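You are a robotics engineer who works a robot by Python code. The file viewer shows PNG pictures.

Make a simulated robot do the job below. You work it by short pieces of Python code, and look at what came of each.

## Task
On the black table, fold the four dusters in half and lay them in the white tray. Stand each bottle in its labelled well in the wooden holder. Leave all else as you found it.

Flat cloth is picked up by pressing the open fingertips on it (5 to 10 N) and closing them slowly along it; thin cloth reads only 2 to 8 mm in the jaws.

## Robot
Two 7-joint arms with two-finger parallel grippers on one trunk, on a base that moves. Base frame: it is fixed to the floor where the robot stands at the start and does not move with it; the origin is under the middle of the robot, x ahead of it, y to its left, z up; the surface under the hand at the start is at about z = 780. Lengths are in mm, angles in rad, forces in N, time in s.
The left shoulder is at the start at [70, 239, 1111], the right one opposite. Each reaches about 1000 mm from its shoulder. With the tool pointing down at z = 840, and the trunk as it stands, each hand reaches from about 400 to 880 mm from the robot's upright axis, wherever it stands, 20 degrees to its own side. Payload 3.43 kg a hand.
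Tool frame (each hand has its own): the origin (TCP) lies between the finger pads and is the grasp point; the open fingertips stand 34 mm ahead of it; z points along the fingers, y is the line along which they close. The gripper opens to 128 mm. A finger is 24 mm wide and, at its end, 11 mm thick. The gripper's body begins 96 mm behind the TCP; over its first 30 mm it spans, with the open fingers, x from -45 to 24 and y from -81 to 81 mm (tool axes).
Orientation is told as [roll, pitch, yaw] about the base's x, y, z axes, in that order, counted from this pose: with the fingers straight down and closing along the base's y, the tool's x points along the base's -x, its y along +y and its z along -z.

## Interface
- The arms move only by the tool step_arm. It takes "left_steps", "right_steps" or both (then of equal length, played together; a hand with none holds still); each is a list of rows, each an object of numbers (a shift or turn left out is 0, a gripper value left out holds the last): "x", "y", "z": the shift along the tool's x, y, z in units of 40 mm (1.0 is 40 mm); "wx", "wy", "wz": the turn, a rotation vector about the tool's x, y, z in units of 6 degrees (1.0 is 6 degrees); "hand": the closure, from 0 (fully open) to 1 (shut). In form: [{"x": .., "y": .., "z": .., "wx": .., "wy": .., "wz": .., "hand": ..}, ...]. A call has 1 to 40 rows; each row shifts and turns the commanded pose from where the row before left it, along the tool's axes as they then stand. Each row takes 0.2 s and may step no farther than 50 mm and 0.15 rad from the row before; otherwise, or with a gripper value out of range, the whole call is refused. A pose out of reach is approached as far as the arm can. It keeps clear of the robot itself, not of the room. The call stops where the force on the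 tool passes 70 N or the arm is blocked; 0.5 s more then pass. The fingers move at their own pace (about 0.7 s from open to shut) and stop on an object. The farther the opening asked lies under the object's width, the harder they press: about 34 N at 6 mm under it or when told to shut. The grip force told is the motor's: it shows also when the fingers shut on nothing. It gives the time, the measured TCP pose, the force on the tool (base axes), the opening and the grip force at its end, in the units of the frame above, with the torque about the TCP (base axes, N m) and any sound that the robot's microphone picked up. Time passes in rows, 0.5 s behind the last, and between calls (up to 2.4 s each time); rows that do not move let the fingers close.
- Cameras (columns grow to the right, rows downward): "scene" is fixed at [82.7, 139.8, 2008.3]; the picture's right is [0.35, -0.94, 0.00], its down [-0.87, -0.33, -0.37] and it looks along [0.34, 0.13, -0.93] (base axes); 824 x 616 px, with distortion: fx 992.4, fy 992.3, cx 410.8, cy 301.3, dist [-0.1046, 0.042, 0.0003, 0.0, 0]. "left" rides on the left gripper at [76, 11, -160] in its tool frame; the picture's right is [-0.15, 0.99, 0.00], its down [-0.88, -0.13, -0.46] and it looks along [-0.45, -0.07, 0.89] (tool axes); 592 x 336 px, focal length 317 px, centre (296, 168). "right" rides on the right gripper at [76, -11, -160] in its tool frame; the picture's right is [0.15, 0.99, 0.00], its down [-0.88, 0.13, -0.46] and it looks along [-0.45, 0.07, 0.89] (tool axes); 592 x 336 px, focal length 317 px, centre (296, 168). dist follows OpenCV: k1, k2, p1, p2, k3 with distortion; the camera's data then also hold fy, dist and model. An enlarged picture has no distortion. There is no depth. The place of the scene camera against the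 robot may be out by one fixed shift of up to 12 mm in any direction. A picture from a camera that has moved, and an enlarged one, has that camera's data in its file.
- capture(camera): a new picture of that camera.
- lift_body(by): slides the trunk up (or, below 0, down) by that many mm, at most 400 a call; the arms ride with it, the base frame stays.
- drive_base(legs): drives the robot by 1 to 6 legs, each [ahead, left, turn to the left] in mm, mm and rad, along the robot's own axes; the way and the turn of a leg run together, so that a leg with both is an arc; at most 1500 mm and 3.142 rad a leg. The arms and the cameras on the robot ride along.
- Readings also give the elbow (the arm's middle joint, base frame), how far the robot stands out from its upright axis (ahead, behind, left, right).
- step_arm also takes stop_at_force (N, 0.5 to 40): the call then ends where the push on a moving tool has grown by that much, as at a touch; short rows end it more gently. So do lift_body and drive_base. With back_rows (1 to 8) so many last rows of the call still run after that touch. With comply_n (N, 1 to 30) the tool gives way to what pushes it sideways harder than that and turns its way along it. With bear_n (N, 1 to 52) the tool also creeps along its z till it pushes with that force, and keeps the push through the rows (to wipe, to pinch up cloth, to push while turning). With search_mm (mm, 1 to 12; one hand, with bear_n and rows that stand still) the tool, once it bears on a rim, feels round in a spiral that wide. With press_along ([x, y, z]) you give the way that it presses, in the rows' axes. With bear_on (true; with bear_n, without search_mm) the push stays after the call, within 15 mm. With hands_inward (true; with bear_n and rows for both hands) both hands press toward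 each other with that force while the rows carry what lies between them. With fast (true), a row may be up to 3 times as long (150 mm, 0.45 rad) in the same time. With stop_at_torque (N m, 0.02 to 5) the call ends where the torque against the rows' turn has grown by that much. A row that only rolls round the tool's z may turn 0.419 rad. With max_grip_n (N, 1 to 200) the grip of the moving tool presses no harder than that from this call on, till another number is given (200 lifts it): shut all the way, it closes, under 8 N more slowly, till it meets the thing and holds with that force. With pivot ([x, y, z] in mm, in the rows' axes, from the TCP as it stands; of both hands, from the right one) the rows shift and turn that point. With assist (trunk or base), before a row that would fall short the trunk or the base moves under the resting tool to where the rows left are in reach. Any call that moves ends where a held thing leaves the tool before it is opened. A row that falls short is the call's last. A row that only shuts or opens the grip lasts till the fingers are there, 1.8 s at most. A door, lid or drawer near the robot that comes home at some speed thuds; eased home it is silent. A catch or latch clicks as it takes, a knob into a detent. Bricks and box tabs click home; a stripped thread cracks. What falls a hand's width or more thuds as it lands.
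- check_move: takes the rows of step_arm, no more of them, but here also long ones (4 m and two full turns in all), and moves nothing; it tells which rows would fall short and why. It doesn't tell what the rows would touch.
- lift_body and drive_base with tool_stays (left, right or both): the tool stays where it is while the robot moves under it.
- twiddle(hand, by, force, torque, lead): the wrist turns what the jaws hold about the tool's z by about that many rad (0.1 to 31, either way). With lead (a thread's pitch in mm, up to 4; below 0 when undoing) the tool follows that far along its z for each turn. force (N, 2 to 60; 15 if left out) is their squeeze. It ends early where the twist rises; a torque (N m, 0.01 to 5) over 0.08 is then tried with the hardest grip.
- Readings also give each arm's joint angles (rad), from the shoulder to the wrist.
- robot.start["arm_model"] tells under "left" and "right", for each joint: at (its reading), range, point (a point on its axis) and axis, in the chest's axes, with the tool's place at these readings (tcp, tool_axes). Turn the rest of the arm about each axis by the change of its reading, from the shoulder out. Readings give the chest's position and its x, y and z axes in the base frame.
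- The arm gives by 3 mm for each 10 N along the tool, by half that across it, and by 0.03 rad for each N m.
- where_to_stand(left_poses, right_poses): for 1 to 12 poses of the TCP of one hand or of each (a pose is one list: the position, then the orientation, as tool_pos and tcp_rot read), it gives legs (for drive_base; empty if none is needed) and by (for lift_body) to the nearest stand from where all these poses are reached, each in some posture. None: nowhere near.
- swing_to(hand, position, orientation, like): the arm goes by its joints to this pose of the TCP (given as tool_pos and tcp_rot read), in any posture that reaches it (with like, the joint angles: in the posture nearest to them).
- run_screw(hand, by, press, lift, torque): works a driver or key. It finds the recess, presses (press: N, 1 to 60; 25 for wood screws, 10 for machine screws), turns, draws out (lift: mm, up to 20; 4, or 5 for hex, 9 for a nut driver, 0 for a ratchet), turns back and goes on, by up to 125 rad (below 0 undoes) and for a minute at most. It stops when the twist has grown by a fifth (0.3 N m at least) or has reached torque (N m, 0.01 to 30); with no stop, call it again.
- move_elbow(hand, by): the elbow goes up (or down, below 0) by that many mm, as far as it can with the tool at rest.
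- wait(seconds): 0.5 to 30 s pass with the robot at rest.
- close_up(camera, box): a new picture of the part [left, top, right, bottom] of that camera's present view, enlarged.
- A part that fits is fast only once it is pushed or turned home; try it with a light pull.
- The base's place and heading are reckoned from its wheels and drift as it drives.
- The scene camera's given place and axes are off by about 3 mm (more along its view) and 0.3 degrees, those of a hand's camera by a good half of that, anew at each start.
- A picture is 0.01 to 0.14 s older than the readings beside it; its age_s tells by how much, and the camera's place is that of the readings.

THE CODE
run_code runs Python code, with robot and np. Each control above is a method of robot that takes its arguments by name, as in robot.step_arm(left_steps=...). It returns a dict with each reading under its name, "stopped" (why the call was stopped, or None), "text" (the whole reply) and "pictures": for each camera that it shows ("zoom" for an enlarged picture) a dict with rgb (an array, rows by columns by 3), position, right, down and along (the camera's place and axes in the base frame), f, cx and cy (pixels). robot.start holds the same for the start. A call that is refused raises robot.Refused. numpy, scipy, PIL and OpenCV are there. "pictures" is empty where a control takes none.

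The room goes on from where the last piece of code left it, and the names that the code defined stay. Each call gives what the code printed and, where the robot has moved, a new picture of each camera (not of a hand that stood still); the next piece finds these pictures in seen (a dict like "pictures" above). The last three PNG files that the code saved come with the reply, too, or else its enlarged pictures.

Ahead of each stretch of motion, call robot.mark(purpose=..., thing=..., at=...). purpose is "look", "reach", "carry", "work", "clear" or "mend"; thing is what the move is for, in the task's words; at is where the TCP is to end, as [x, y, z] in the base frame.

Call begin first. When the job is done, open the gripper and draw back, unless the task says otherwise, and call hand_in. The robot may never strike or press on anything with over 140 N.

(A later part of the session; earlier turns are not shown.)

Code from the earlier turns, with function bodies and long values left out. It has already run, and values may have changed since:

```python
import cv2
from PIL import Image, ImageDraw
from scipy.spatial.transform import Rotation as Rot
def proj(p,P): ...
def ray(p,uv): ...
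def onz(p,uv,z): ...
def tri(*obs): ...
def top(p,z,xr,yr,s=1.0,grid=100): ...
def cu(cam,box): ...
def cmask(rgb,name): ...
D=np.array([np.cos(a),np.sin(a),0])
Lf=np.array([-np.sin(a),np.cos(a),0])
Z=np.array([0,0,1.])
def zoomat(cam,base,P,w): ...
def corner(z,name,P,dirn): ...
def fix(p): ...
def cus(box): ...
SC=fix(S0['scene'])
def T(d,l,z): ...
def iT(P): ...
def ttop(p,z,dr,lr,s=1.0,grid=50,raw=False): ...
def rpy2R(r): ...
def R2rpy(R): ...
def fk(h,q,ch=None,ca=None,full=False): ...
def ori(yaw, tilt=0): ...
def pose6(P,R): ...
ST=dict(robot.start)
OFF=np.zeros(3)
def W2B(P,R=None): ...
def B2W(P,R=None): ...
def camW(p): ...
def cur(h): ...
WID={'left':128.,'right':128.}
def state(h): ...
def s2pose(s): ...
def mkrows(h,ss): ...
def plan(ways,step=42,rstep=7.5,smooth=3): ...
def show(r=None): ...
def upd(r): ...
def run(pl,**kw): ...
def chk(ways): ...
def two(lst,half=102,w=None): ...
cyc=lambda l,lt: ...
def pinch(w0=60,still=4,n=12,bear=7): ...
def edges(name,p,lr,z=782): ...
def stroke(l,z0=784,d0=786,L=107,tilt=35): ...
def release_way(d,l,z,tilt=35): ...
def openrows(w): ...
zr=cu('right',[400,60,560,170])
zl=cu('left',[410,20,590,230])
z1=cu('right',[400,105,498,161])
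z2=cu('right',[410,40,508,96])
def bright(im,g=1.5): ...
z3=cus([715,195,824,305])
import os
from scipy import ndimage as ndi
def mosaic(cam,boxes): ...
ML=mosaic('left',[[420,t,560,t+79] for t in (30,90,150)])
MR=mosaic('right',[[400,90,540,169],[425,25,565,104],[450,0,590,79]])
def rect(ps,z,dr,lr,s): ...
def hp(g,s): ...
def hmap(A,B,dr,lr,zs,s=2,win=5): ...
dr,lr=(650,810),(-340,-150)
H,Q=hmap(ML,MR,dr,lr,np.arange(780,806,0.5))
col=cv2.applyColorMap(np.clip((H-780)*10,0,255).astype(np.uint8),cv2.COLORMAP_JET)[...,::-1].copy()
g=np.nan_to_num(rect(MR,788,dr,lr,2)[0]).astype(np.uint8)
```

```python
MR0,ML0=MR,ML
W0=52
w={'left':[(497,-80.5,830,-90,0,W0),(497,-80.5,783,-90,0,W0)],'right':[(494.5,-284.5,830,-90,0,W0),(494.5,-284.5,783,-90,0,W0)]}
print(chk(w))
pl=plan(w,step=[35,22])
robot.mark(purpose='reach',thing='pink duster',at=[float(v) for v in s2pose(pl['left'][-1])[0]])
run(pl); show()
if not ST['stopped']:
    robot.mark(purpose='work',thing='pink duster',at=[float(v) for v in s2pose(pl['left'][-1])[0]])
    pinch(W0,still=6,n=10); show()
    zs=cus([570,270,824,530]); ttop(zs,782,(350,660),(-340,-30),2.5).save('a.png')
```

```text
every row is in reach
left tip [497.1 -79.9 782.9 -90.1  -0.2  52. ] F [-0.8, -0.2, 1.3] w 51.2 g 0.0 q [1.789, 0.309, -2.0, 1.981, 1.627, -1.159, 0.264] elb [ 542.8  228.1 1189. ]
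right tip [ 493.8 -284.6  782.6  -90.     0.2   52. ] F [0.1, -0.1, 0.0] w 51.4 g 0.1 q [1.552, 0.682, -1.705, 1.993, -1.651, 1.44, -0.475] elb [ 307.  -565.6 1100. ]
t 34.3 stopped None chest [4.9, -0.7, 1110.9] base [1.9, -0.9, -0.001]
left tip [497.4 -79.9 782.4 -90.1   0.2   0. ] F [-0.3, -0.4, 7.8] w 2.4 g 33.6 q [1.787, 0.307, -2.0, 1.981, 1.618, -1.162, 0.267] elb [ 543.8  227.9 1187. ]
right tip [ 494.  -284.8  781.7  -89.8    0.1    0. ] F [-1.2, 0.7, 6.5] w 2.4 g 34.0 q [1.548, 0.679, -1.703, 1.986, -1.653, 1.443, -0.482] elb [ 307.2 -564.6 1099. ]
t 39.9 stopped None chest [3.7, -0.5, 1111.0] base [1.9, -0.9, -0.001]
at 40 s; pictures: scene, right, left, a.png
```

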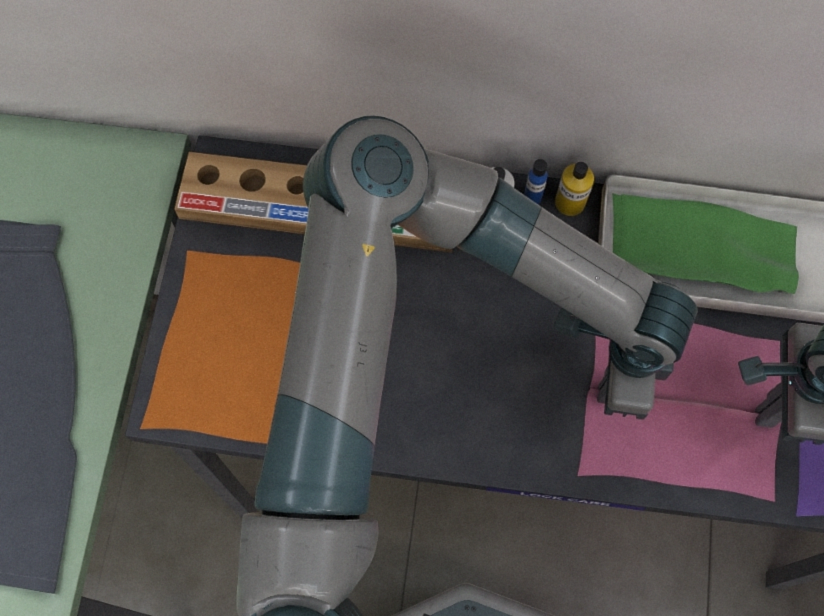

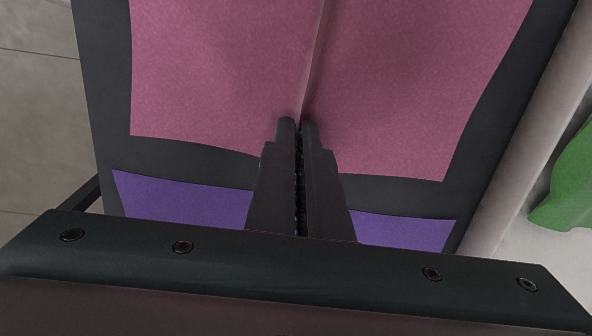

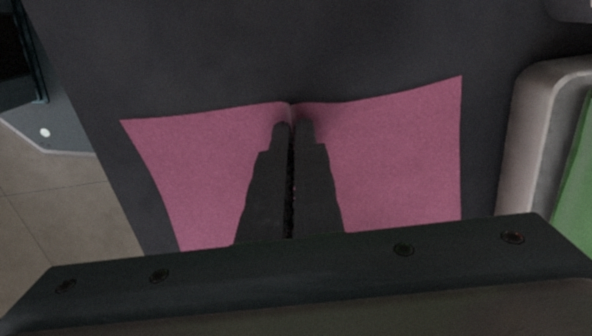

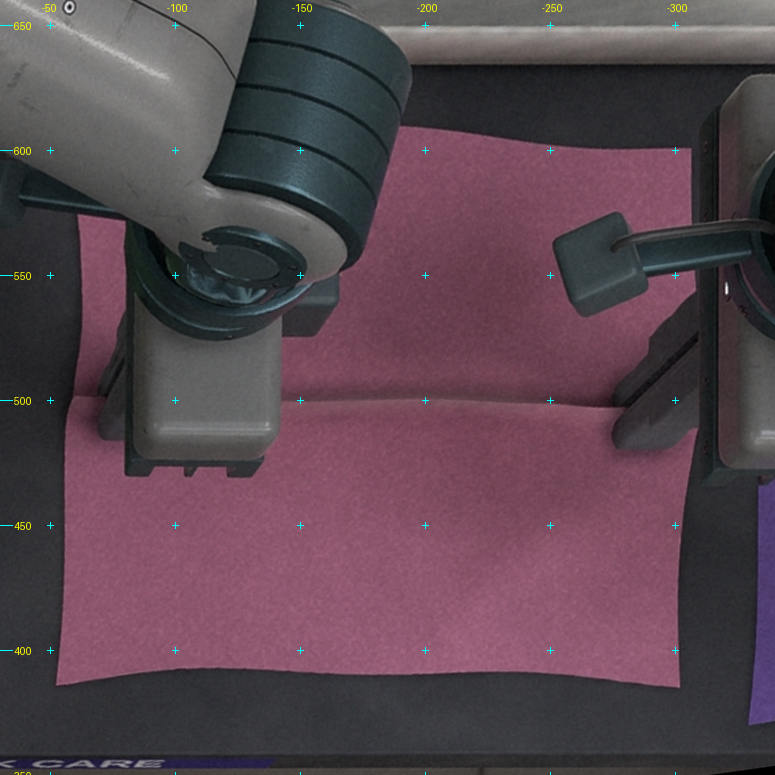

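```python
ZG=cus([600,175,824,315])
pl=plan({'left':[(497.5,-80,935,-90,0,0)],'right':[(495,-285,935,-90,0,0)]},step=18)
robot.mark(purpose='work',thing='pink duster',at=[float(v) for v in s2pose(pl['left'][-1])[0]])
run(pl); show()
def drive_l(dl,dd=0,**kw):
    v=Lf*dl+D*dd; hd=ST['robot x, y, heading'][2]-OFF[2]
    v=Rot.from_rotvec(-Z*hd).as_matrix()@v
    return upd(robot.drive_base(legs=[[float(v[0]),float(v[1]),0.0]],**kw))
if min(ST['left_gripper_width'],ST['right_gripper_width'])>1.5 and not ST['stopped']:
    robot.mark(purpose='carry',thing='pink duster',at=[float(v) for v in s2pose((497.5,-360,935,-90,0,0))[0]])
    drive_l(-280); show()
Image.fromarray(bright(ZG['rgb'],1.3)).save('a.png')
```

```text
left tip [498.2 -79.9 933.2 -90.2   0.    0. ] F [0.3, -1.1, 0.0] w 2.4 g 34.6 q [1.995, 0.356, -1.827, 1.963, 1.902, -1.335, 0.164] elb [ 517.5  252.2 1274. ]
right tip [ 495.2 -285.3  931.4  -90.2    0.1    0. ] F [0.2, 0.8, -0.8] w 2.4 g 34.1 q [1.77, 0.681, -1.576, 1.967, -1.388, 1.62, -0.496] elb [ 301.4 -563.3 1181. ]
t 42.8 stopped None chest [4.8, -0.8, 1111.2] base [1.9, -0.9, -0.001]
left tip [ 498.2 -361.2  933.1  -90.2    0.     0. ] F [0.0, -0.9, -0.2] w 2.4 g 34.3 q [1.995, 0.354, -1.827, 1.963, 1.902, -1.335, 0.164] elb [ 517.2  -28.5 1274. ]
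right tip [ 495.2 -566.6  931.2  -90.3    0.     0. ] F [0.3, 0.5, -0.6] w 2.4 g 33.6 q [1.768, 0.681, -1.576, 1.967, -1.388, 1.62, -0.494] elb [ 301.1 -844.  1181. ]
t 45.5 stopped None chest [66.4, -275.1, 1111.2] base [61.8, -271.6, -0.002]
at 45 s; pictures: scene, right, left, a.png
```

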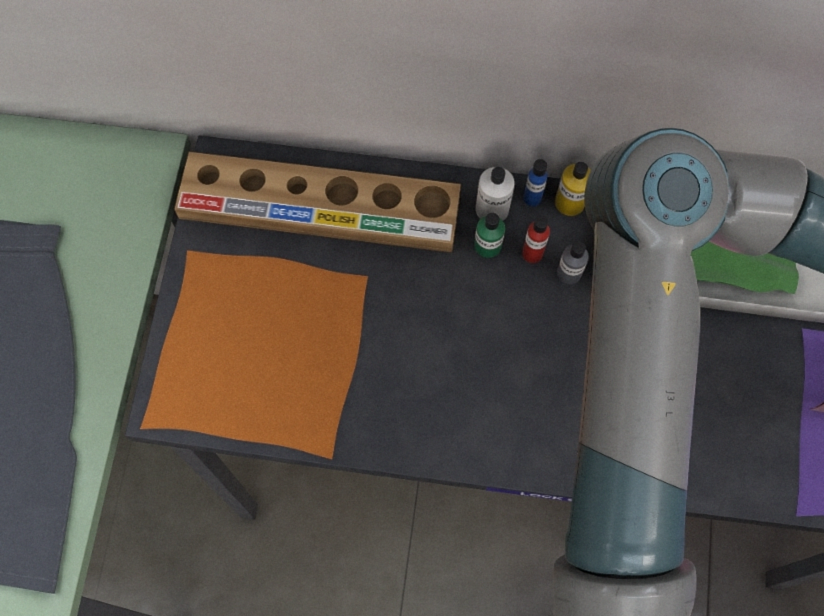

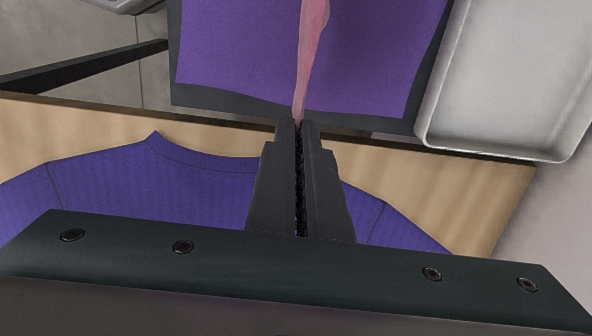

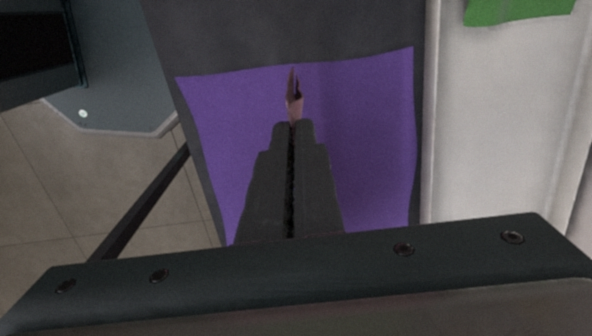

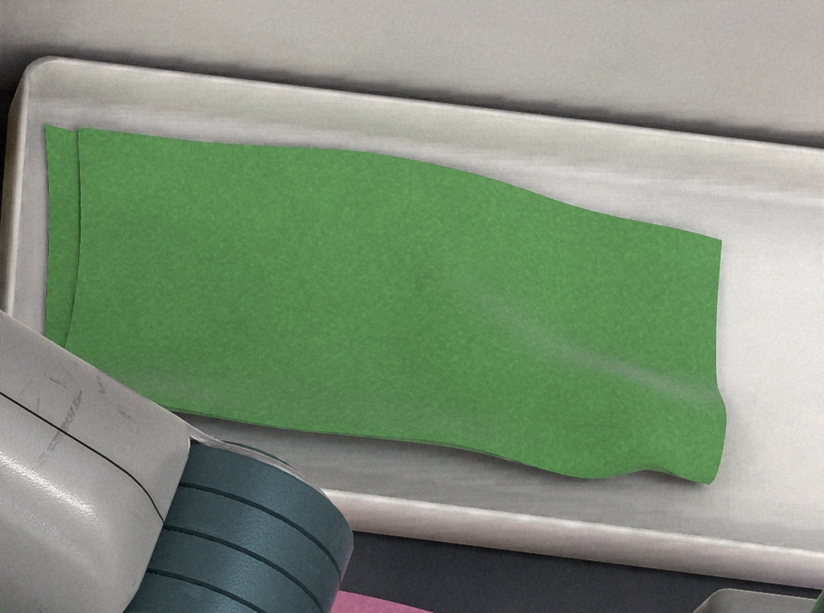

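```python
P1=dict(seen)
ttop(seen['right'],805,(330,850),(-750,-420),1.6).save('a.png')
def cornerT(cam,name,dl,sd,sl,z=781.5,base=None):
    P=T(*dl,z); b=camW(seen[cam]) if cam!='scene' else SC
    zz=zoomat(cam,b,P,140 if cam=='scene' else 100); zz=fix(zz) if cam=='scene' else camW(zz)
    return iT(onz(zz,corner(zz,name,P,D*sd+Lf*sl),z))[:2]
print('purple FL',cornerT('left','purple',(624,-336),1,1),'before',iT([683,-193.1,0]))
print('purple NL',cornerT('left','purple',(372,-329),-1,1),'scene',cornerT('scene','purple',(372,-329),-1,1))
print('purple FR',cornerT('right','purple',(620,-585),1,-1),'NR',cornerT('right','purple',(369,-580),-1,-1))
z1=cu('left',[450,0,590,79]); z2=cu('right',[400,90,592,190])
Image.fromarray(bright(np.vstack([z1['rgb'],z2['rgb']]),1.3)).save('b.png')
```

```text
purple FL [ 622.2 -339.7] before [ 624.4 -337.4    0. ]
purple NL [ 370.6 -333.1] scene [ 370.5 -329.4]
purple FR [ 619.7 -586.6] NR [ 367.2 -581.3]
at 45 s; pictures: a.png, b.png
```

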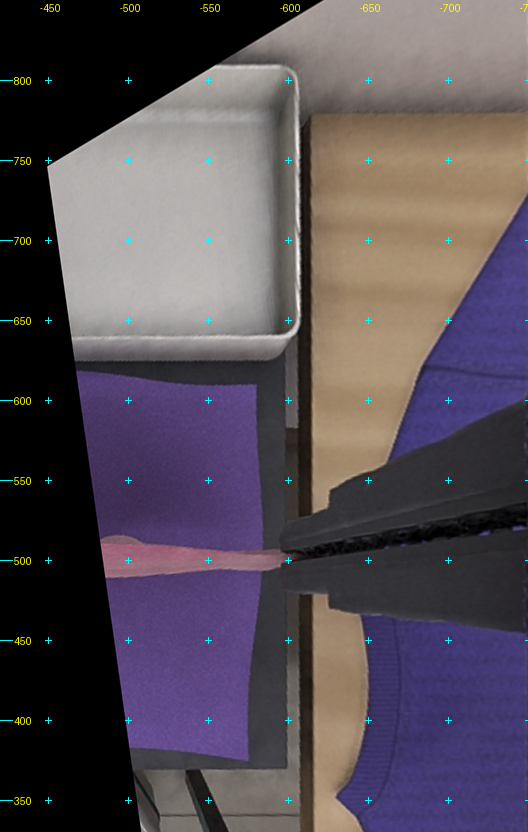

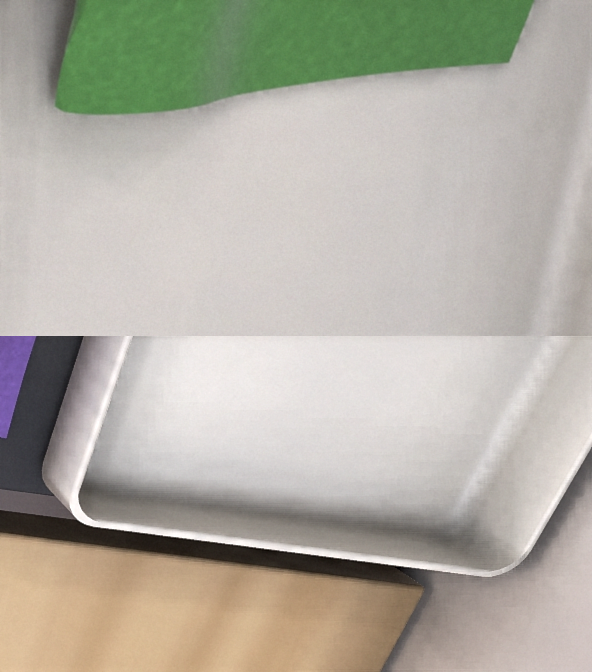

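```python
o=D*-1+Lf*-2.5; OFF[:2]=o[:2]
w=two([(630,-464,942,15,0),(760,-464,922,35,0),(786,-464,902,35,0)],half=102.6)
print(chk(w+[] if False else w))
pl=plan(w,step=[28,28,15],smooth=4); print(len(pl['left']))
robot.mark(purpose='carry',thing='pink duster',at=[float(v) for v in s2pose(pl['left'][-1])[0]])
run(pl); show()
z1=camW(cu('left',[170,40,350,142])); z2=camW(cu('right',[180,50,360,152]))
Image.fromarray(bright(np.vstack([z1['rgb'],z2['rgb']]),1.3)).save('b.png')
```

```text
every row is in reach
16
left tip [ 786.1 -360.2  902.1  -90.1   35.     0. ] F [-2.7, -1.8, 0.7] w 2.4 g 34.6 q [1.906, 0.293, -2.047, 1.587, 1.244, -1.168, 0.058] elb [ 531.7  -55.3 1236. ]
right tip [ 785.9 -565.3  902.3  -90.1   34.9    0. ] F [-0.9, 1.1, -2.4] w 2.4 g 33.7 q [1.616, 0.482, -1.602, 1.491, -1.998, 1.148, -0.675] elb [ 364.3 -781.3 1129. ]
t 49.1 stopped None chest [67.1, -274.1, 1111.6] base [61.8, -271.5, -0.002]
at 49 s; pictures: scene, right, left, b.png
```

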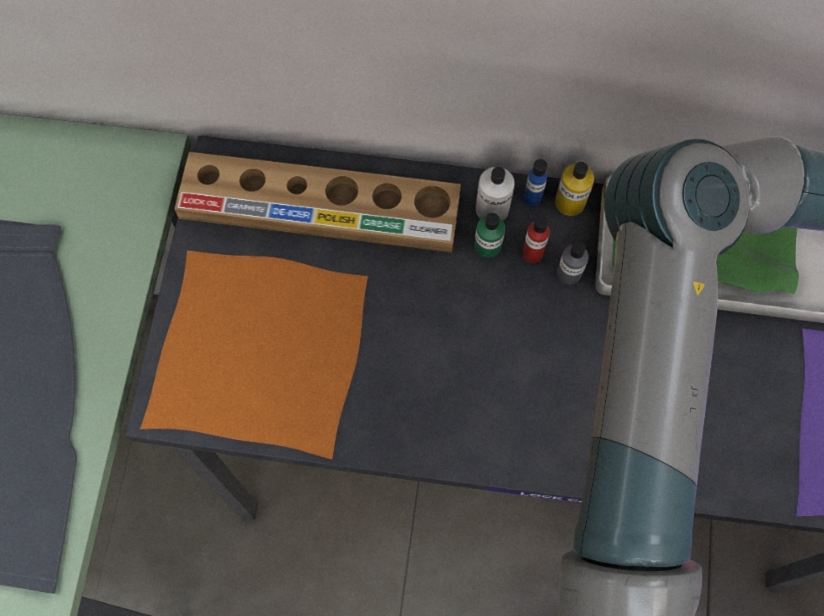

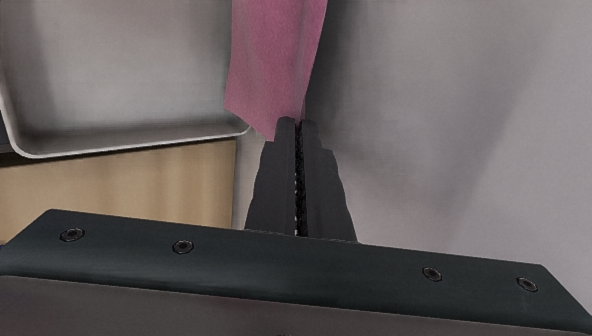

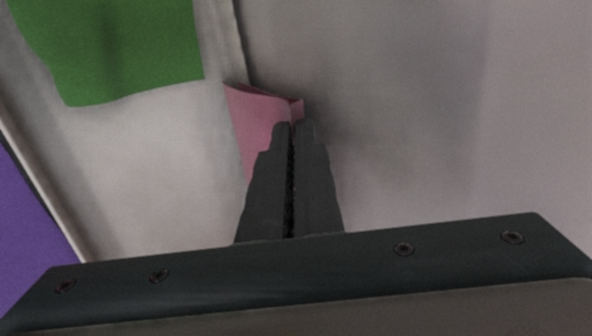

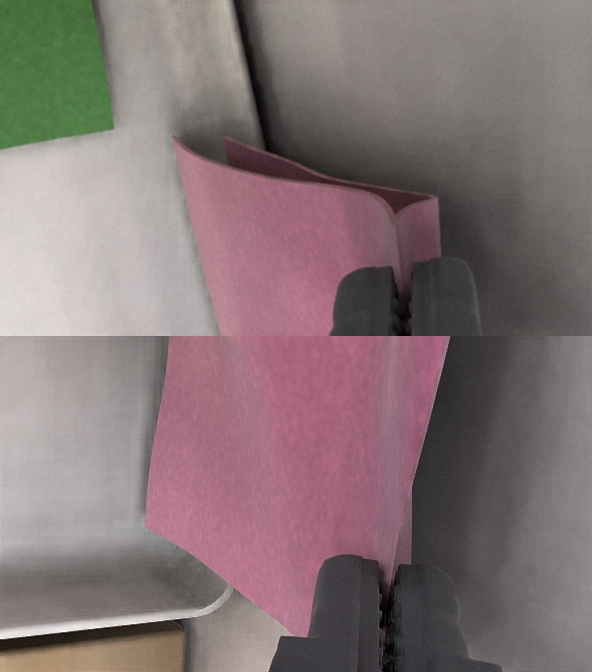

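```python
for zz in(787,792,797): print(zz,iT(onz(z1,(172,137),zz)),iT(onz(z1,(224,138),zz)),iT(onz(z2,(146,526-336),zz)),iT(onz(z2,(168,2),zz)))
print('green corner',iT(onz(z1,(114,129),789)))
MG1=[camW(cu('left',b)) for b in ([0,0,140,79],[90,0,230,79],[40,45,180,124])]
Image.fromarray(bright(np.vstack([m['rgb'] for m in MG1]),1.4)).save('a.png')
```

```text
787 [ 789.1 -334.8  787. ] [ 804.1 -338.8  787. ] [ 788.6 -584.1  787. ] [ 792.6 -532.8  787. ]
792 [ 787.2 -334.   792. ] [ 801.9 -337.8  792. ] [ 786.3 -582.3  792. ] [ 790.3 -532.   792. ]
797 [ 785.3 -333.1  797. ] [ 799.8 -336.9  797. ] [ 784.1 -580.6  797. ] [ 787.9 -531.2  797. ]
green corner [ 773.2 -328.7  789. ]
at 49 s; pictures: a.png
```

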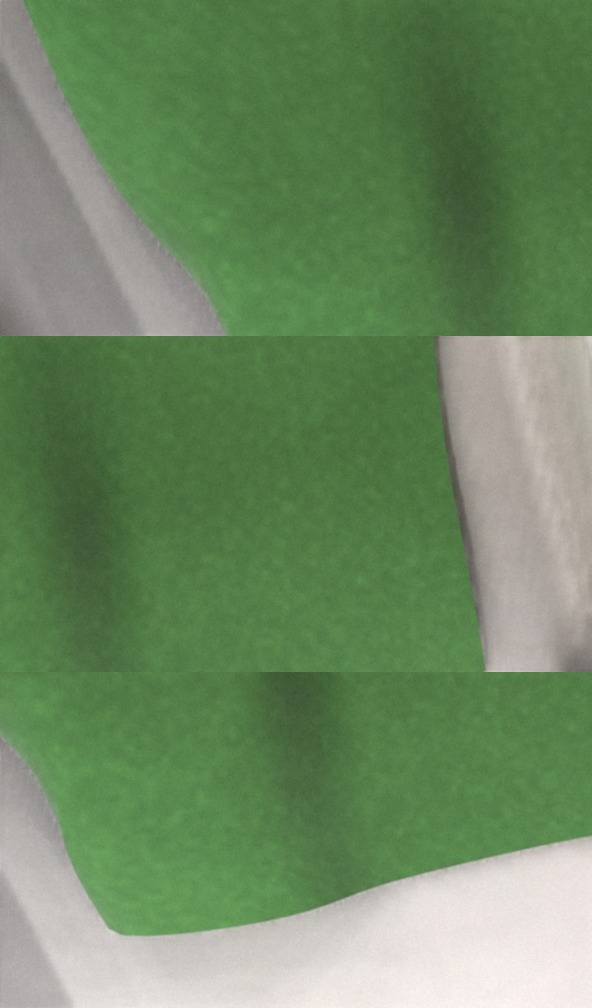

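```python
z3=camW(cu('left',[150,0,248,56])); z4=camW(cu('left',[150,40,248,96]))
im=np.vstack([z3['rgb'],z4['rgb']])[:,150:450]
Image.fromarray(bright(im,1.6)).resize((600,1344),Image.BICUBIC).save('a.png')
print(iT(onz(z3,(270,10),789)),iT(onz(z3,(300,300),789)))
```

```text
[ 782.2 -269.6  789. ] [ 775.8 -305.1  789. ]
at 49 s; pictures: a.png
```

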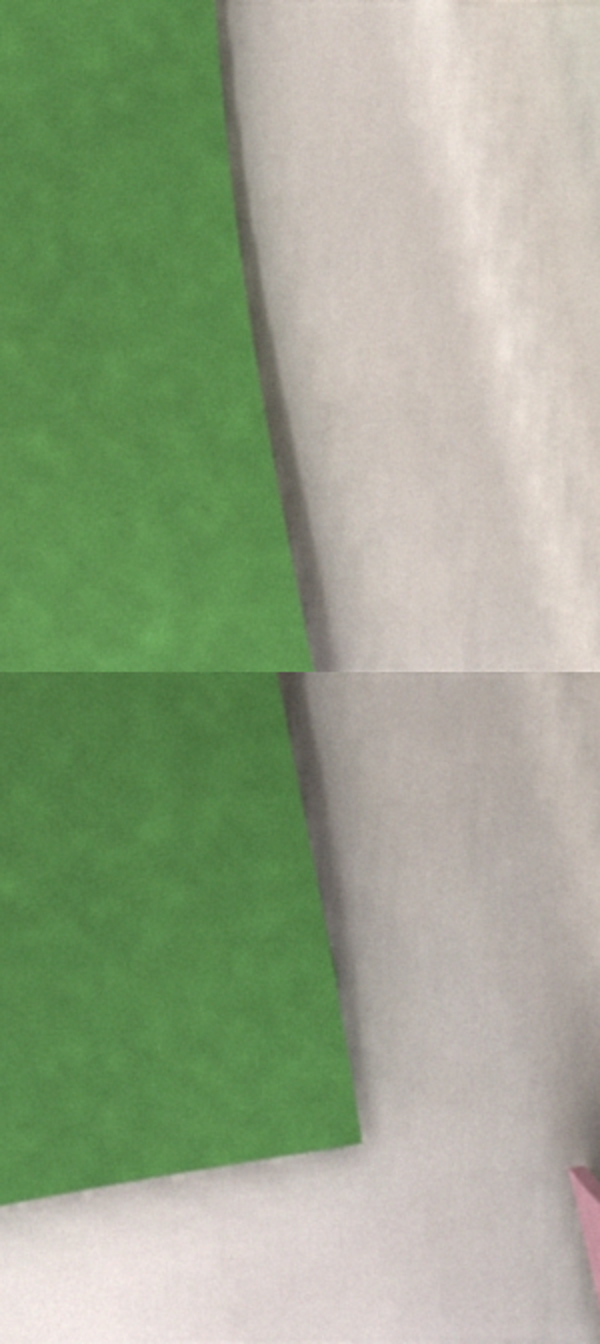

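```python
print(iT(MG1[0]['position']),iT(MR0[0]['position']))
# align the two views sideways first, then read heights
best=[]
dr,lr=(650,800),(-340,-230)
def shifted(ps,v): return [dict(p,position=p['position']+v) for p in ps]
for dl in (-3,-2,-1,0,1,2,3):
    H,Q=hmap(shifted(MG1,Lf*dl),MR0,dr,lr,np.arange(780,808,1.0),s=1.5,win=4); best.append((Q.mean(),dl))
print(best); dl=max(best)[1]
H,Q=hmap(shifted(MG1,Lf*dl),MR0,dr,lr,np.arange(780,808,0.5),s=2,win=3.5)
for d in range(780,665,-6): print(d,[f"{H[(800-d)*2,(-230-l)*2]:.1f}" if Q[(800-d)*2,(-230-l)*2]>0.3 else '   - ' for l in range(-265,-330,-7)])
```

```text
[ 683.8 -285.3 1068. ] [ 531.2 -211.  1096.2]
[(np.float32(0.21538404), -3), (np.float32(0.21725956), -2), (np.float32(0.23216888), -1), (np.float32(0.27087438), 0), (np.float32(0.4016918), 1), (np.float32(0.45108297), 2), (np.float32(0.3294346), 3)]
780 ['780.5', '780.0', '780.0', '780.0', '780.0', '780.0', '780.0', '780.0', '780.0', '780.0']
774 ['781.0', '781.5', '805.0', '806.5', '807.0', '807.5', '807.5', '780.0', '780.0', '780.0']
768 ['782.0', '782.0', '782.0', '782.5', '782.5', '783.0', '783.0', '782.5', '782.0', '   - ']
762 ['782.0', '782.5', '782.5', '782.5', '782.0', '783.0', '782.5', '782.5', '781.5', '   - ']
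756 ['782.0', '782.0', '782.0', '782.0', '782.0', '782.5', '782.5', '782.0', '781.5', '780.5']
750 ['781.5', '781.5', '782.0', '782.0', '782.0', '782.5', '782.5', '782.0', '781.0', '780.5']
744 ['781.0', '781.5', '782.0', '782.0', '782.0', '782.0', '782.5', '782.0', '782.0', '781.0']
738 ['781.0', '780.5', '782.0', '782.0', '782.0', '782.5', '782.5', '782.5', '781.5', '781.0']
732 ['781.5', '781.0', '781.5', '782.0', '782.0', '782.0', '782.5', '782.5', '781.5', '781.0']
726 ['783.0', '781.5', '782.0', '782.0', '782.5', '782.5', '782.5', '782.5', '781.5', '781.0']
720 ['   - ', '   - ', '783.0', '   - ', '783.0', '783.0', '783.0', '782.5', '781.5', '781.5']
714 ['786.0', '   - ', '   - ', '   - ', '   - ', '   - ', '784.0', '783.0', '783.0', '783.0']
708 ['791.5', '791.5', '   - ', '   - ', '   - ', '   - ', '   - ', '793.5', '786.0', '786.0']
702 ['792.0', '793.0', '794.0', '794.5', '795.0', '   - ', '   - ', '793.5', '790.0', '790.5']
696 ['792.0', '793.0', '794.5', '795.5', '795.5', '795.5', '794.5', '793.5', '792.0', '790.5']
690 ['793.0', '793.5', '794.5', '795.5', '796.0', '795.5', '795.0', '793.5', '792.5', '792.0']
684 ['793.5', '793.5', '795.0', '796.5', '796.5', '796.0', '795.0', '793.0', '792.0', '791.0']
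678 ['792.5', '793.5', '794.5', '796.5', '796.5', '796.0', '794.5', '792.5', '792.0', '789.5']
672 ['790.0', '   - ', '   - ', '   - ', '790.0', '789.0', '785.5', '782.5', '783.5', '781.5']
666 ['   - ', '780.5', '781.5', '782.0', '789.5', '788.5', '785.0', '782.0', '781.5', '780.0']
at 49 s; pictures: none, as the robot has not moved
```

```python
def stroke2(l,dz=0):
    return [(785,l,896+dz,35,0),(770,l,888+dz,35,0),(750,l,877+dz,35,0),(730,l,863+dz,34,0),(710,l,846+dz,33,0),(692,l,826+dz,32,0),(680,l,809+dz,31,0),(674,l,801+dz,30,0)]
w=two(stroke2(-464),half=102.6)
pl=plan(w,step=14,smooth=2); print(len(pl['left']))
robot.mark(purpose='carry',thing='pink duster',at=[float(v) for v in s2pose(pl['left'][-1])[0]])
run(pl); show()
z1=camW(cu('left',[240,20,440,134])); z2=camW(cu('right',[250,50,450,164]))
Image.fromarray(bright(np.vstack([z1['rgb'],z2['rgb']]),1.3)).save('b.png')
```

```text
15
left tip [ 673.8 -361.9  801.4  -90.1   30.     0. ] F [-1.9, -1.6, 0.7] w 2.4 g 34.2 q [1.801, 0.283, -2.084, 1.857, 1.114, -1.22, 0.372] elb [ 542.6  -61.8 1193. ]
right tip [ 674.8 -567.2  800.9  -89.8   30.3    0. ] F [-0.1, 1.1, -1.5] w 2.4 g 34.0 q [1.501, 0.628, -1.679, 1.829, -2.143, 1.173, -0.456] elb [ 322.8 -829.4 1084. ]
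t 53.0 stopped None chest [66.6, -274.4, 1112.4] base [61.8, -271.6, -0.002]
at 53 s; pictures: scene, right, left, b.png
```

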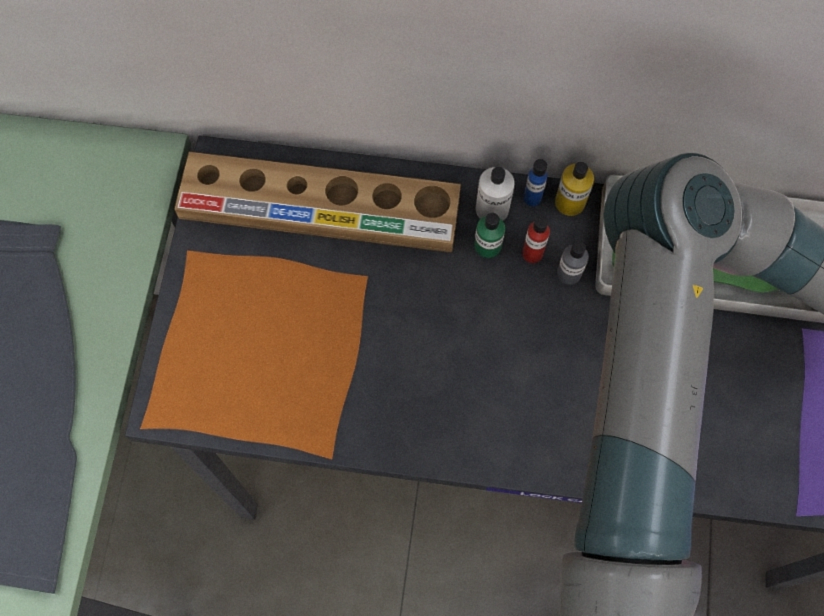

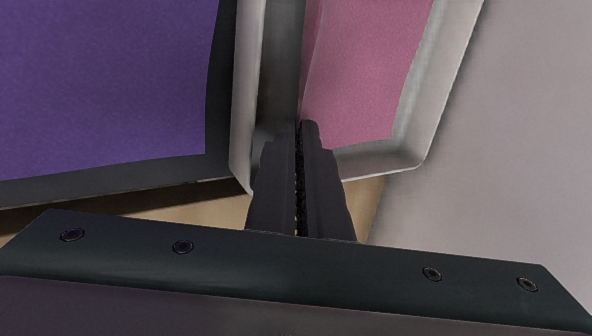

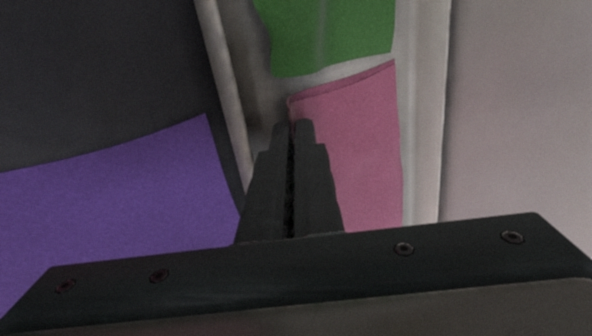

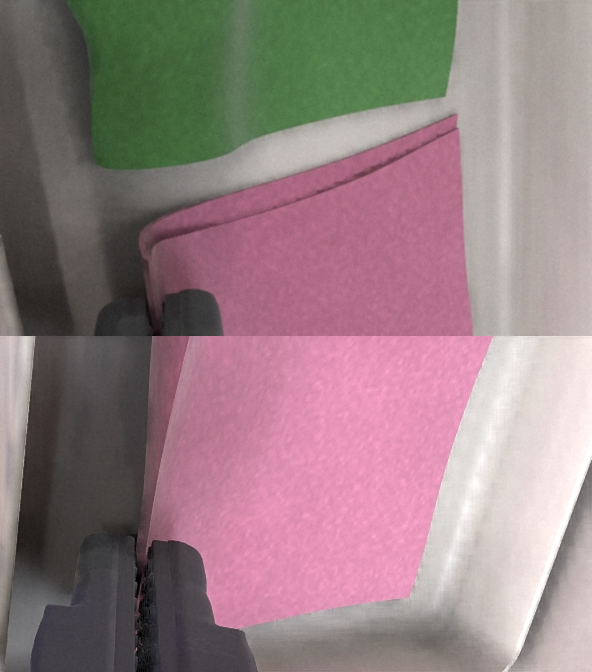

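```python
MG2=[camW(cu('left',b)) for b in ([245,0,410,93],[260,50,425,143])]
def release(l,d=674,z=801,then=[],half=102.6,thing=''):
    w=two(release_way(d,l,z,30)+then,half=half)
    robot.mark(purpose='clear',thing=thing,at=[float(v) for v in s2pose(w['left'][-1])[0]])
    WID['left']=WID['right']=16.
    pl=plan(w,step=[12]+[35]*len(then),smooth=3)
    pl={h:np.vstack([[state(h)]*2,pl[h]]) for h in pl}
    run(pl)
release(-464,then=[(600,-462,885,15,40),(545,-460,880,0,52)],thing='pink duster'); show()
ttop(camW(seen['right']),790,(600,830),(-640,-380),2.5).save('a.png')
ttop(camW(seen['left']),790,(600,830),(-520,-260),2.5).save('b.png')
```

```text
left tip [ 545.1 -357.4  880.2  -89.8   -0.1   52. ] F [0.1, -0.4, 0.2] w 53.0 g 0.1 q [1.888, 0.361, -1.874, 1.862, 1.806, -1.309, 0.077] elb [ 531.6  -28.6 1231. ]
right tip [ 545.1 -562.3  881.   -90.    -0.3   52. ] F [0.6, -0.1, 0.2] w 52.8 g 0.1 q [1.684, 0.616, -1.616, 1.817, -1.475, 1.567, -0.593] elb [ 325.9 -825.  1152. ]
t 56.1 stopped None chest [66.5, -274.3, 1111.5] base [61.8, -271.6, -0.002]
at 56 s; pictures: scene, right, left, a.png, b.png
```

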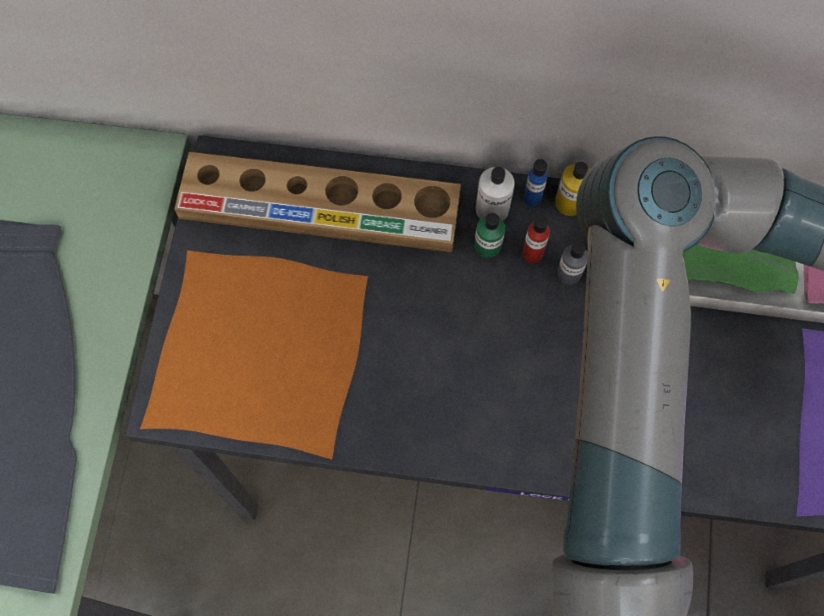

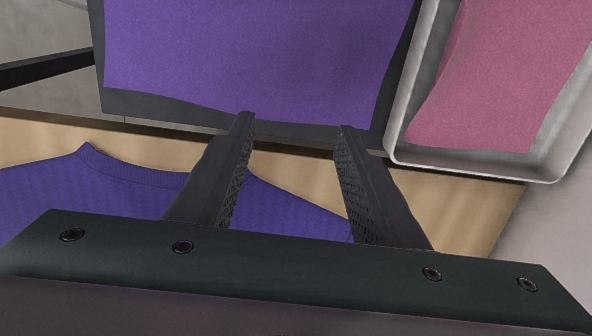

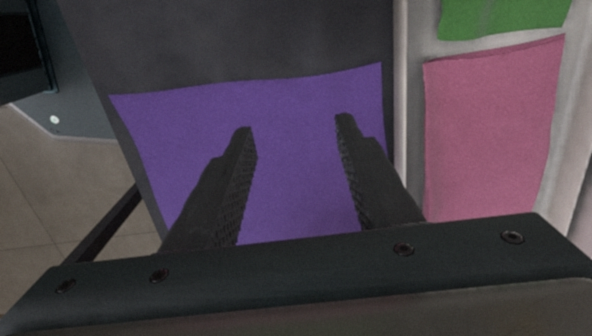

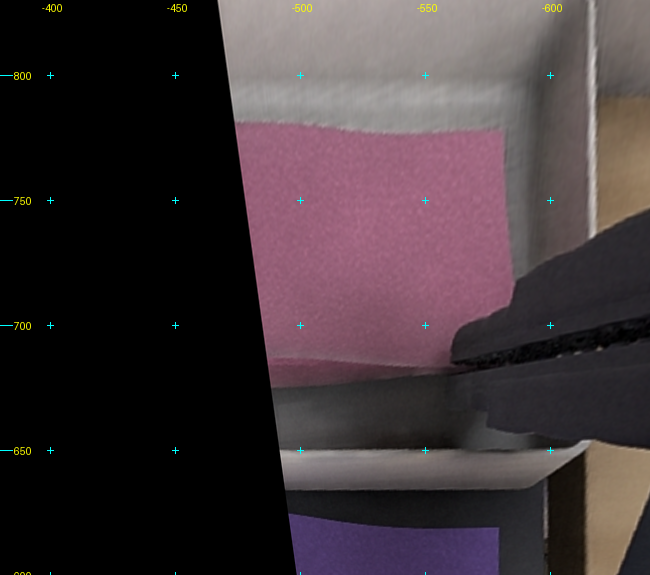

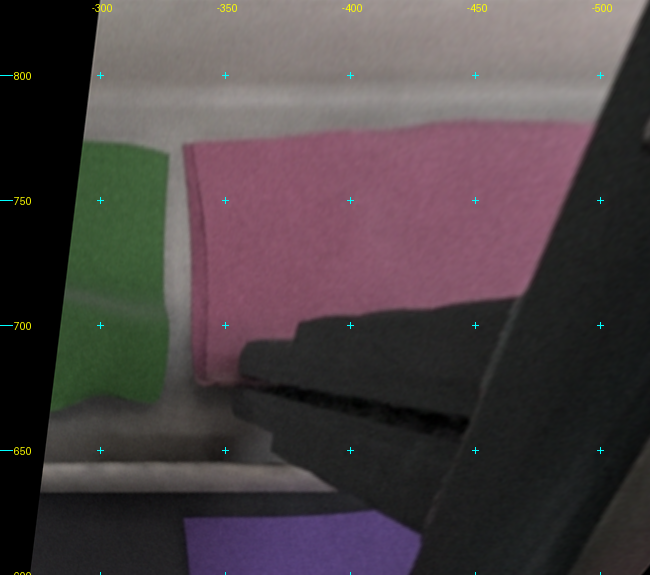

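```python
MG3=[camW(cu('left',b)) for b in ([425,0,590,93],[415,50,580,143])]
a1=np.array(ttop(camW(seen['right']),788,(620,820),(-620,-400),2.5)); a2=np.array(ttop(camW(seen['left']),788,(620,820),(-520,-280),2.5))
Image.fromarray(np.hstack([a2,a1])).save('a.png')
dr,lr=(690,790),(-400,-285)
best=[]
for dl in (-1,-0.5,0,0.5,1):
    H,Q=hmap(shifted(MG2,Lf*dl),MG3,dr,lr,np.arange(778,800,1.0),s=1.5,win=4); best.append((float(Q.mean()),dl))
print(best); dl=max(best)[1]
H,Q=hmap(shifted(MG2,Lf*dl),MG3,dr,lr,np.arange(778,800,0.25),s=2,win=3.5)
ls=list(range(-298,-395,-8)); print('   ',[f'{l:5d}' for l in ls])
for d in range(768,700,-8): print(d,[f"{H[(790-d)*2,(-285-l)*2]:.1f}" if Q[(790-d)*2,(-285-l)*2]>0.3 else '   - ' for l in ls])
```

```text
[(0.5973966717720032, -1), (0.53842693567276, -0.5), (0.4595373570919037, 0), (0.38691431283950806, 0.5), (0.3290099799633026, 1)]
    [' -298', ' -306', ' -314', ' -322', ' -330', ' -338', ' -346', ' -354', ' -362', ' -370', ' -378', ' -386', ' -394']
768 ['   - ', '   - ', '793.5', '792.0', '790.8', '791.0', '792.0', '791.5', '791.5', '792.0', '792.5', '792.8', '793.0']
760 ['   - ', '792.2', '794.2', '793.0', '787.5', '792.0', '793.0', '792.2', '791.5', '791.8', '792.0', '791.2', '790.8']
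752 ['   - ', '795.0', '794.5', '792.8', '787.8', '792.2', '793.0', '792.2', '792.5', '792.0', '792.2', '792.8', '792.5']
744 ['   - ', '793.0', '794.5', '793.0', '787.8', '787.0', '794.0', '792.5', '792.8', '792.8', '792.8', '794.0', '794.0']
736 ['   - ', '795.8', '795.0', '793.2', '788.0', '785.8', '794.0', '794.0', '793.0', '792.5', '793.8', '795.0', '   - ']
728 ['   - ', '795.8', '795.0', '793.8', '787.0', '783.0', '794.0', '794.8', '794.2', '793.5', '796.0', '795.0', '   - ']
720 ['   - ', '795.8', '795.8', '794.5', '787.5', '781.2', '794.5', '795.0', '796.0', '795.2', '797.5', '   - ', '   - ']
712 ['   - ', '797.8', '796.5', '793.8', '789.8', '781.2', '795.0', '794.2', '796.8', '796.8', '799.0', '   - ', '   - ']
704 ['   - ', '799.5', '799.5', '798.2', '793.0', '778.5', '795.2', '796.0', '799.8', '799.5', '799.8', '   - ', '   - ']
at 56 s; pictures: a.png
```

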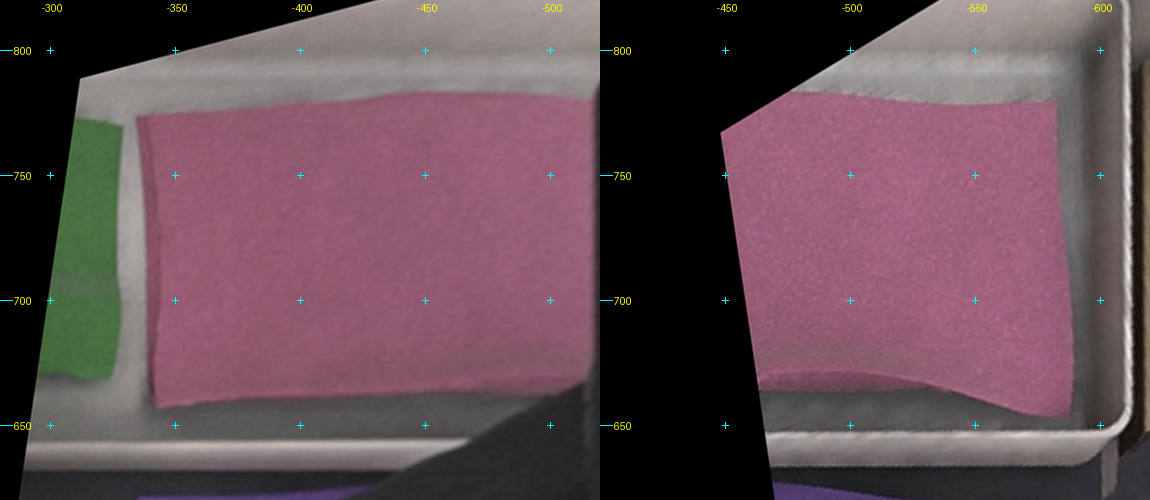

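```python
def grab(name,lL,lR,dL=497,dR=494.5,via=None):
    w={'left':[(dL,lL,825,-90,0,W0),(dL,lL,783,-90,0,W0)],'right':[(dR,lR,825,-90,0,W0),(dR,lR,783,-90,0,W0)]}
    c=chk(w); print(c)
    if 'every row' not in c: return
    pl=plan(w,step=[35,22])
    robot.mark(purpose='reach',thing=name+' duster',at=[float(v) for v in s2pose(pl['left'][-1])[0]])
    run(pl); show()
    if not ST['stopped']:
        robot.mark(purpose='work',thing=name+' duster',at=[float(v) for v in s2pose(pl['left'][-1])[0]])
        pinch(W0,still=6,n=10); show()
grab('purple',-359,-562.5)
```

```text
every row is in reach
left tip [ 497.5 -359.3  783.   -89.9   -0.1   52. ] F [-0.3, -0.8, 0.9] w 51.8 g 0.1 q [1.766, 0.316, -1.97, 1.983, 1.609, -1.189, 0.274] elb [ 544.2  -49.9 1180. ]
right tip [ 494.  -563.1  782.5  -89.9    0.2   52. ] F [0.4, -0.6, 0.1] w 52.8 g 0.1 q [1.539, 0.684, -1.688, 1.997, -1.66, 1.457, -0.473] elb [ 307.  -845.3 1096. ]
t 58.8 stopped None chest [66.3, -274.4, 1110.8] base [61.8, -271.6, -0.002]
left tip [ 497.5 -359.1  782.5  -89.9    0.1    0. ] F [0.3, 0.1, 7.1] w 2.8 g 10.5 q [1.763, 0.316, -1.97, 1.983, 1.604, -1.189, 0.276] elb [ 545.2  -50.1 1179. ]
right tip [ 494.3 -562.9  781.7  -90.     0.1    0. ] F [0.0, -1.4, 6.6] w 3.2 g 3.7 q [1.536, 0.679, -1.686, 1.99, -1.66, 1.461, -0.473] elb [ 308.2 -844.6 1095. ]
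t 67.5 stopped None chest [65.3, -274.4, 1110.9] base [61.8, -271.5, -0.002]
at 68 s; pictures: scene, right, left
```

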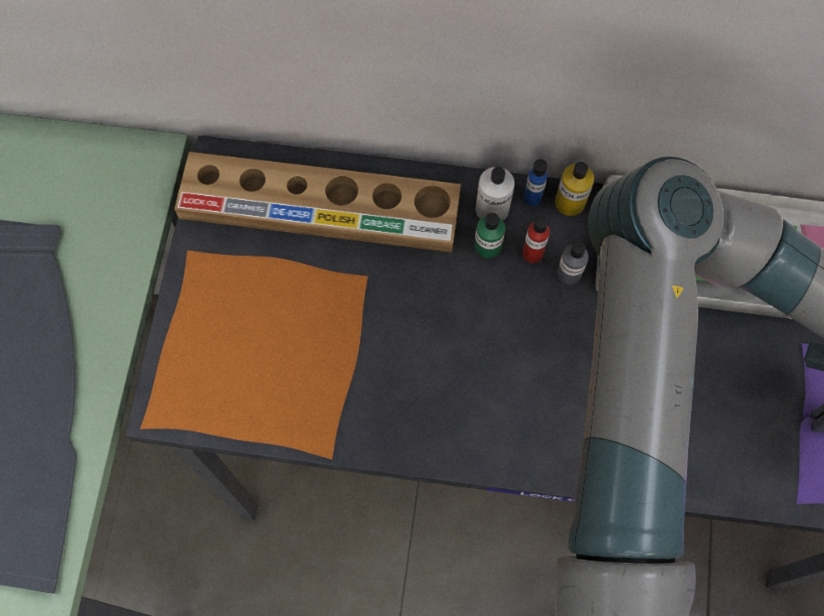

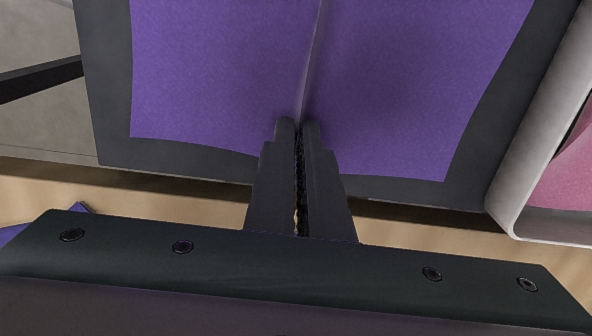

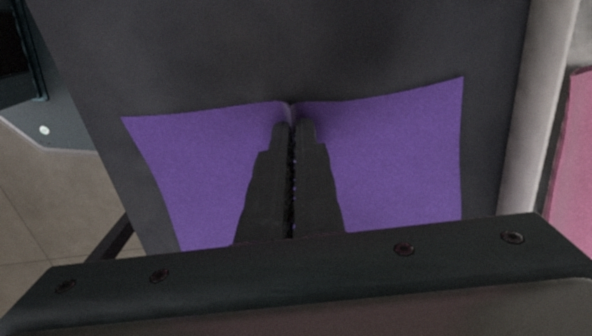

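```python
pl=plan({'left':[(497.5,-359,935,-90,0,0)],'right':[(495,-563,935,-90,0,0)]},step=18)
robot.mark(purpose='work',thing='purple duster',at=[float(v) for v in s2pose(pl['left'][-1])[0]])
run(pl); show()
def pic(cam): return camW(robot.capture(camera=cam)['pictures'][cam])
if min(ST['left_gripper_width'],ST['right_gripper_width'])>1.5 and not ST['stopped']:
    w=two([(630,-464,944,15,0),(755,-464,926,35,0),(780,-464,906,35,0)],half=102.2)
    pl=plan(w,step=[28,28,15],smooth=4)
    robot.mark(purpose='carry',thing='purple duster',at=[float(v) for v in s2pose(pl['left'][-1])[0]])
    run(pl); show()
    z1=camW(cu('left',[170,40,350,142])); z2=camW(cu('right',[180,50,360,152]))
    Image.fromarray(bright(np.vstack([z1['rgb'],z2['rgb']]),1.3)).save('b.png')
```

```text
left tip [ 496.6 -359.4  932.1  -89.9    0.     0. ] F [-0.5, -1.0, 0.1] w 2.8 g 10.4 q [1.981, 0.356, -1.81, 1.969, 1.892, -1.346, 0.182] elb [ 519.2  -29.  1269. ]
right tip [ 495.5 -563.7  931.3  -90.    -0.2    0. ] F [-0.3, 0.3, -0.8] w 2.4 g 34.1 q [1.756, 0.684, -1.557, 1.967, -1.388, 1.632, -0.501] elb [ 300.9 -845.  1176. ]
t 70.4 stopped None chest [66.2, -274.4, 1111.1] base [61.8, -271.5, -0.002]
left tip [ 780.7 -362.4  906.6  -90.1   34.9    0. ] F [-2.2, -1.8, 1.5] w 2.8 g 9.7 q [1.897, 0.302, -2.011, 1.6, 1.236, -1.201, 0.056] elb [ 533.4  -52.6 1232. ]
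right tip [ 780.2 -566.9  906.8  -89.9   35.2    0. ] F [-0.6, 0.9, -2.9] w 2.4 g 34.4 q [1.614, 0.497, -1.588, 1.518, -2.005, 1.161, -0.67] elb [ 360.1 -786.5 1128. ]
t 74.3 stopped None chest [67.2, -274.1, 1111.2] base [61.8, -271.5, -0.002]
at 76 s; pictures: scene, right, left, b.png
```

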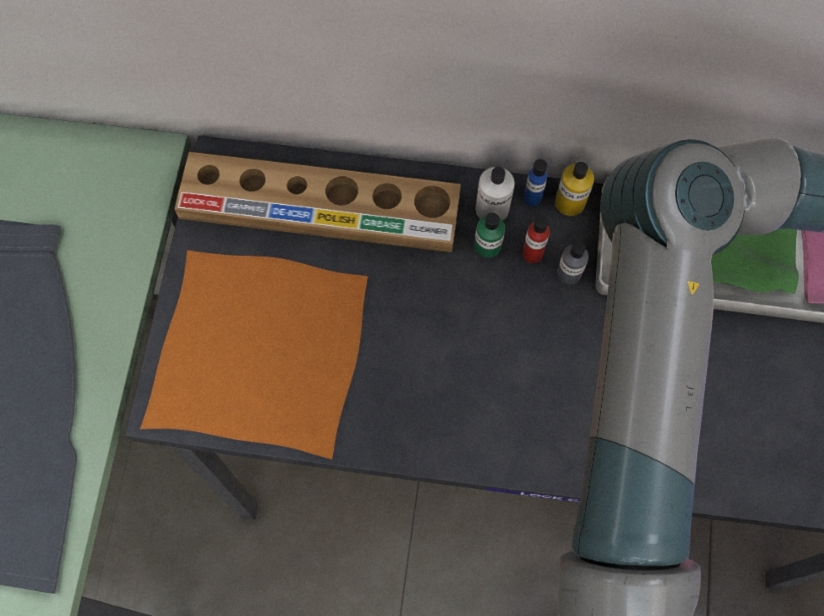

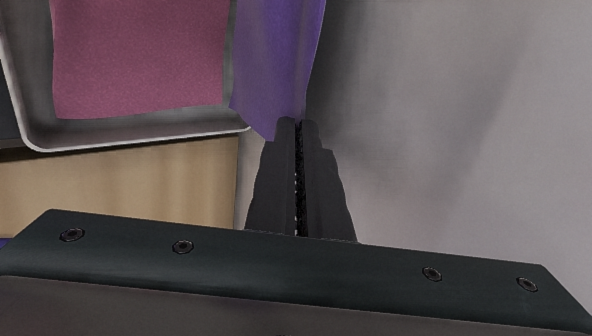

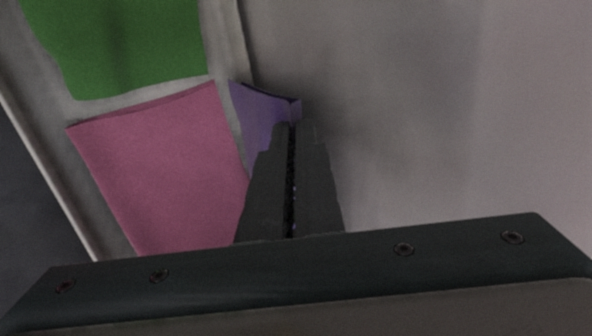

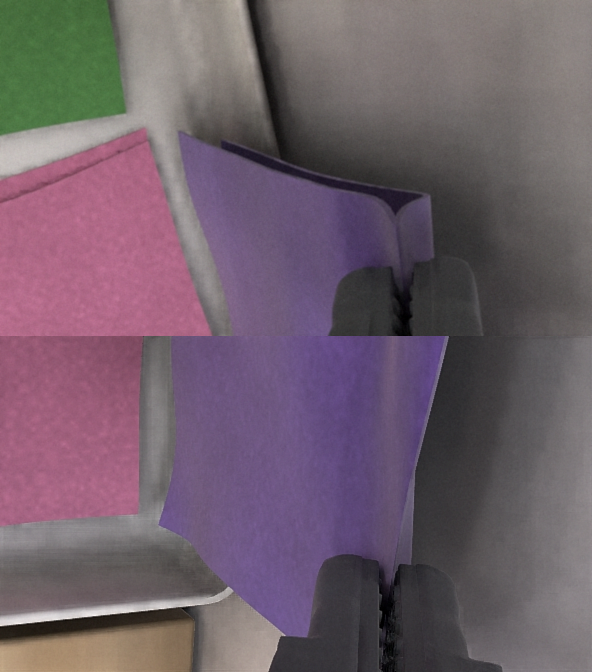

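```python
def stroke3(l):
    return [(774,l,899,35,0),(762,l,892,35,0),(746,l,881,35,0),(728,l,867,34,0),(710,l,851,33,0),(693,l,832,32,0),(681,l,815,31,0),(675,l,807,30,0)]
pl=plan(two(stroke3(-464),half=102.2),step=14,smooth=2)
robot.mark(purpose='carry',thing='purple duster',at=[float(v) for v in s2pose(pl['left'][-1])[0]])
run(pl); show()
z1=camW(cu('left',[240,20,440,134])); z2=camW(cu('right',[250,50,450,164]))
Image.fromarray(bright(np.vstack([z1['rgb'],z2['rgb']]),1.3)).save('b.png')
```

```text
left tip [ 674.9 -361.9  806.4  -90.    30.3    0. ] F [-1.7, -1.1, 0.8] w 2.8 g 9.9 q [1.794, 0.293, -2.063, 1.861, 1.108, -1.239, 0.363] elb [ 543.4  -57.9 1190. ]
right tip [ 675.1 -566.2  807.3  -90.    30.2    0. ] F [-0.6, 1.7, -1.8] w 2.4 g 34.0 q [1.491, 0.627, -1.646, 1.831, -2.138, 1.204, -0.468] elb [ 323.  -828.5 1081. ]
t 79.0 stopped None chest [66.7, -274.4, 1111.9] base [61.8, -271.5, -0.002]
at 79 s; pictures: scene, right, left, b.png
```

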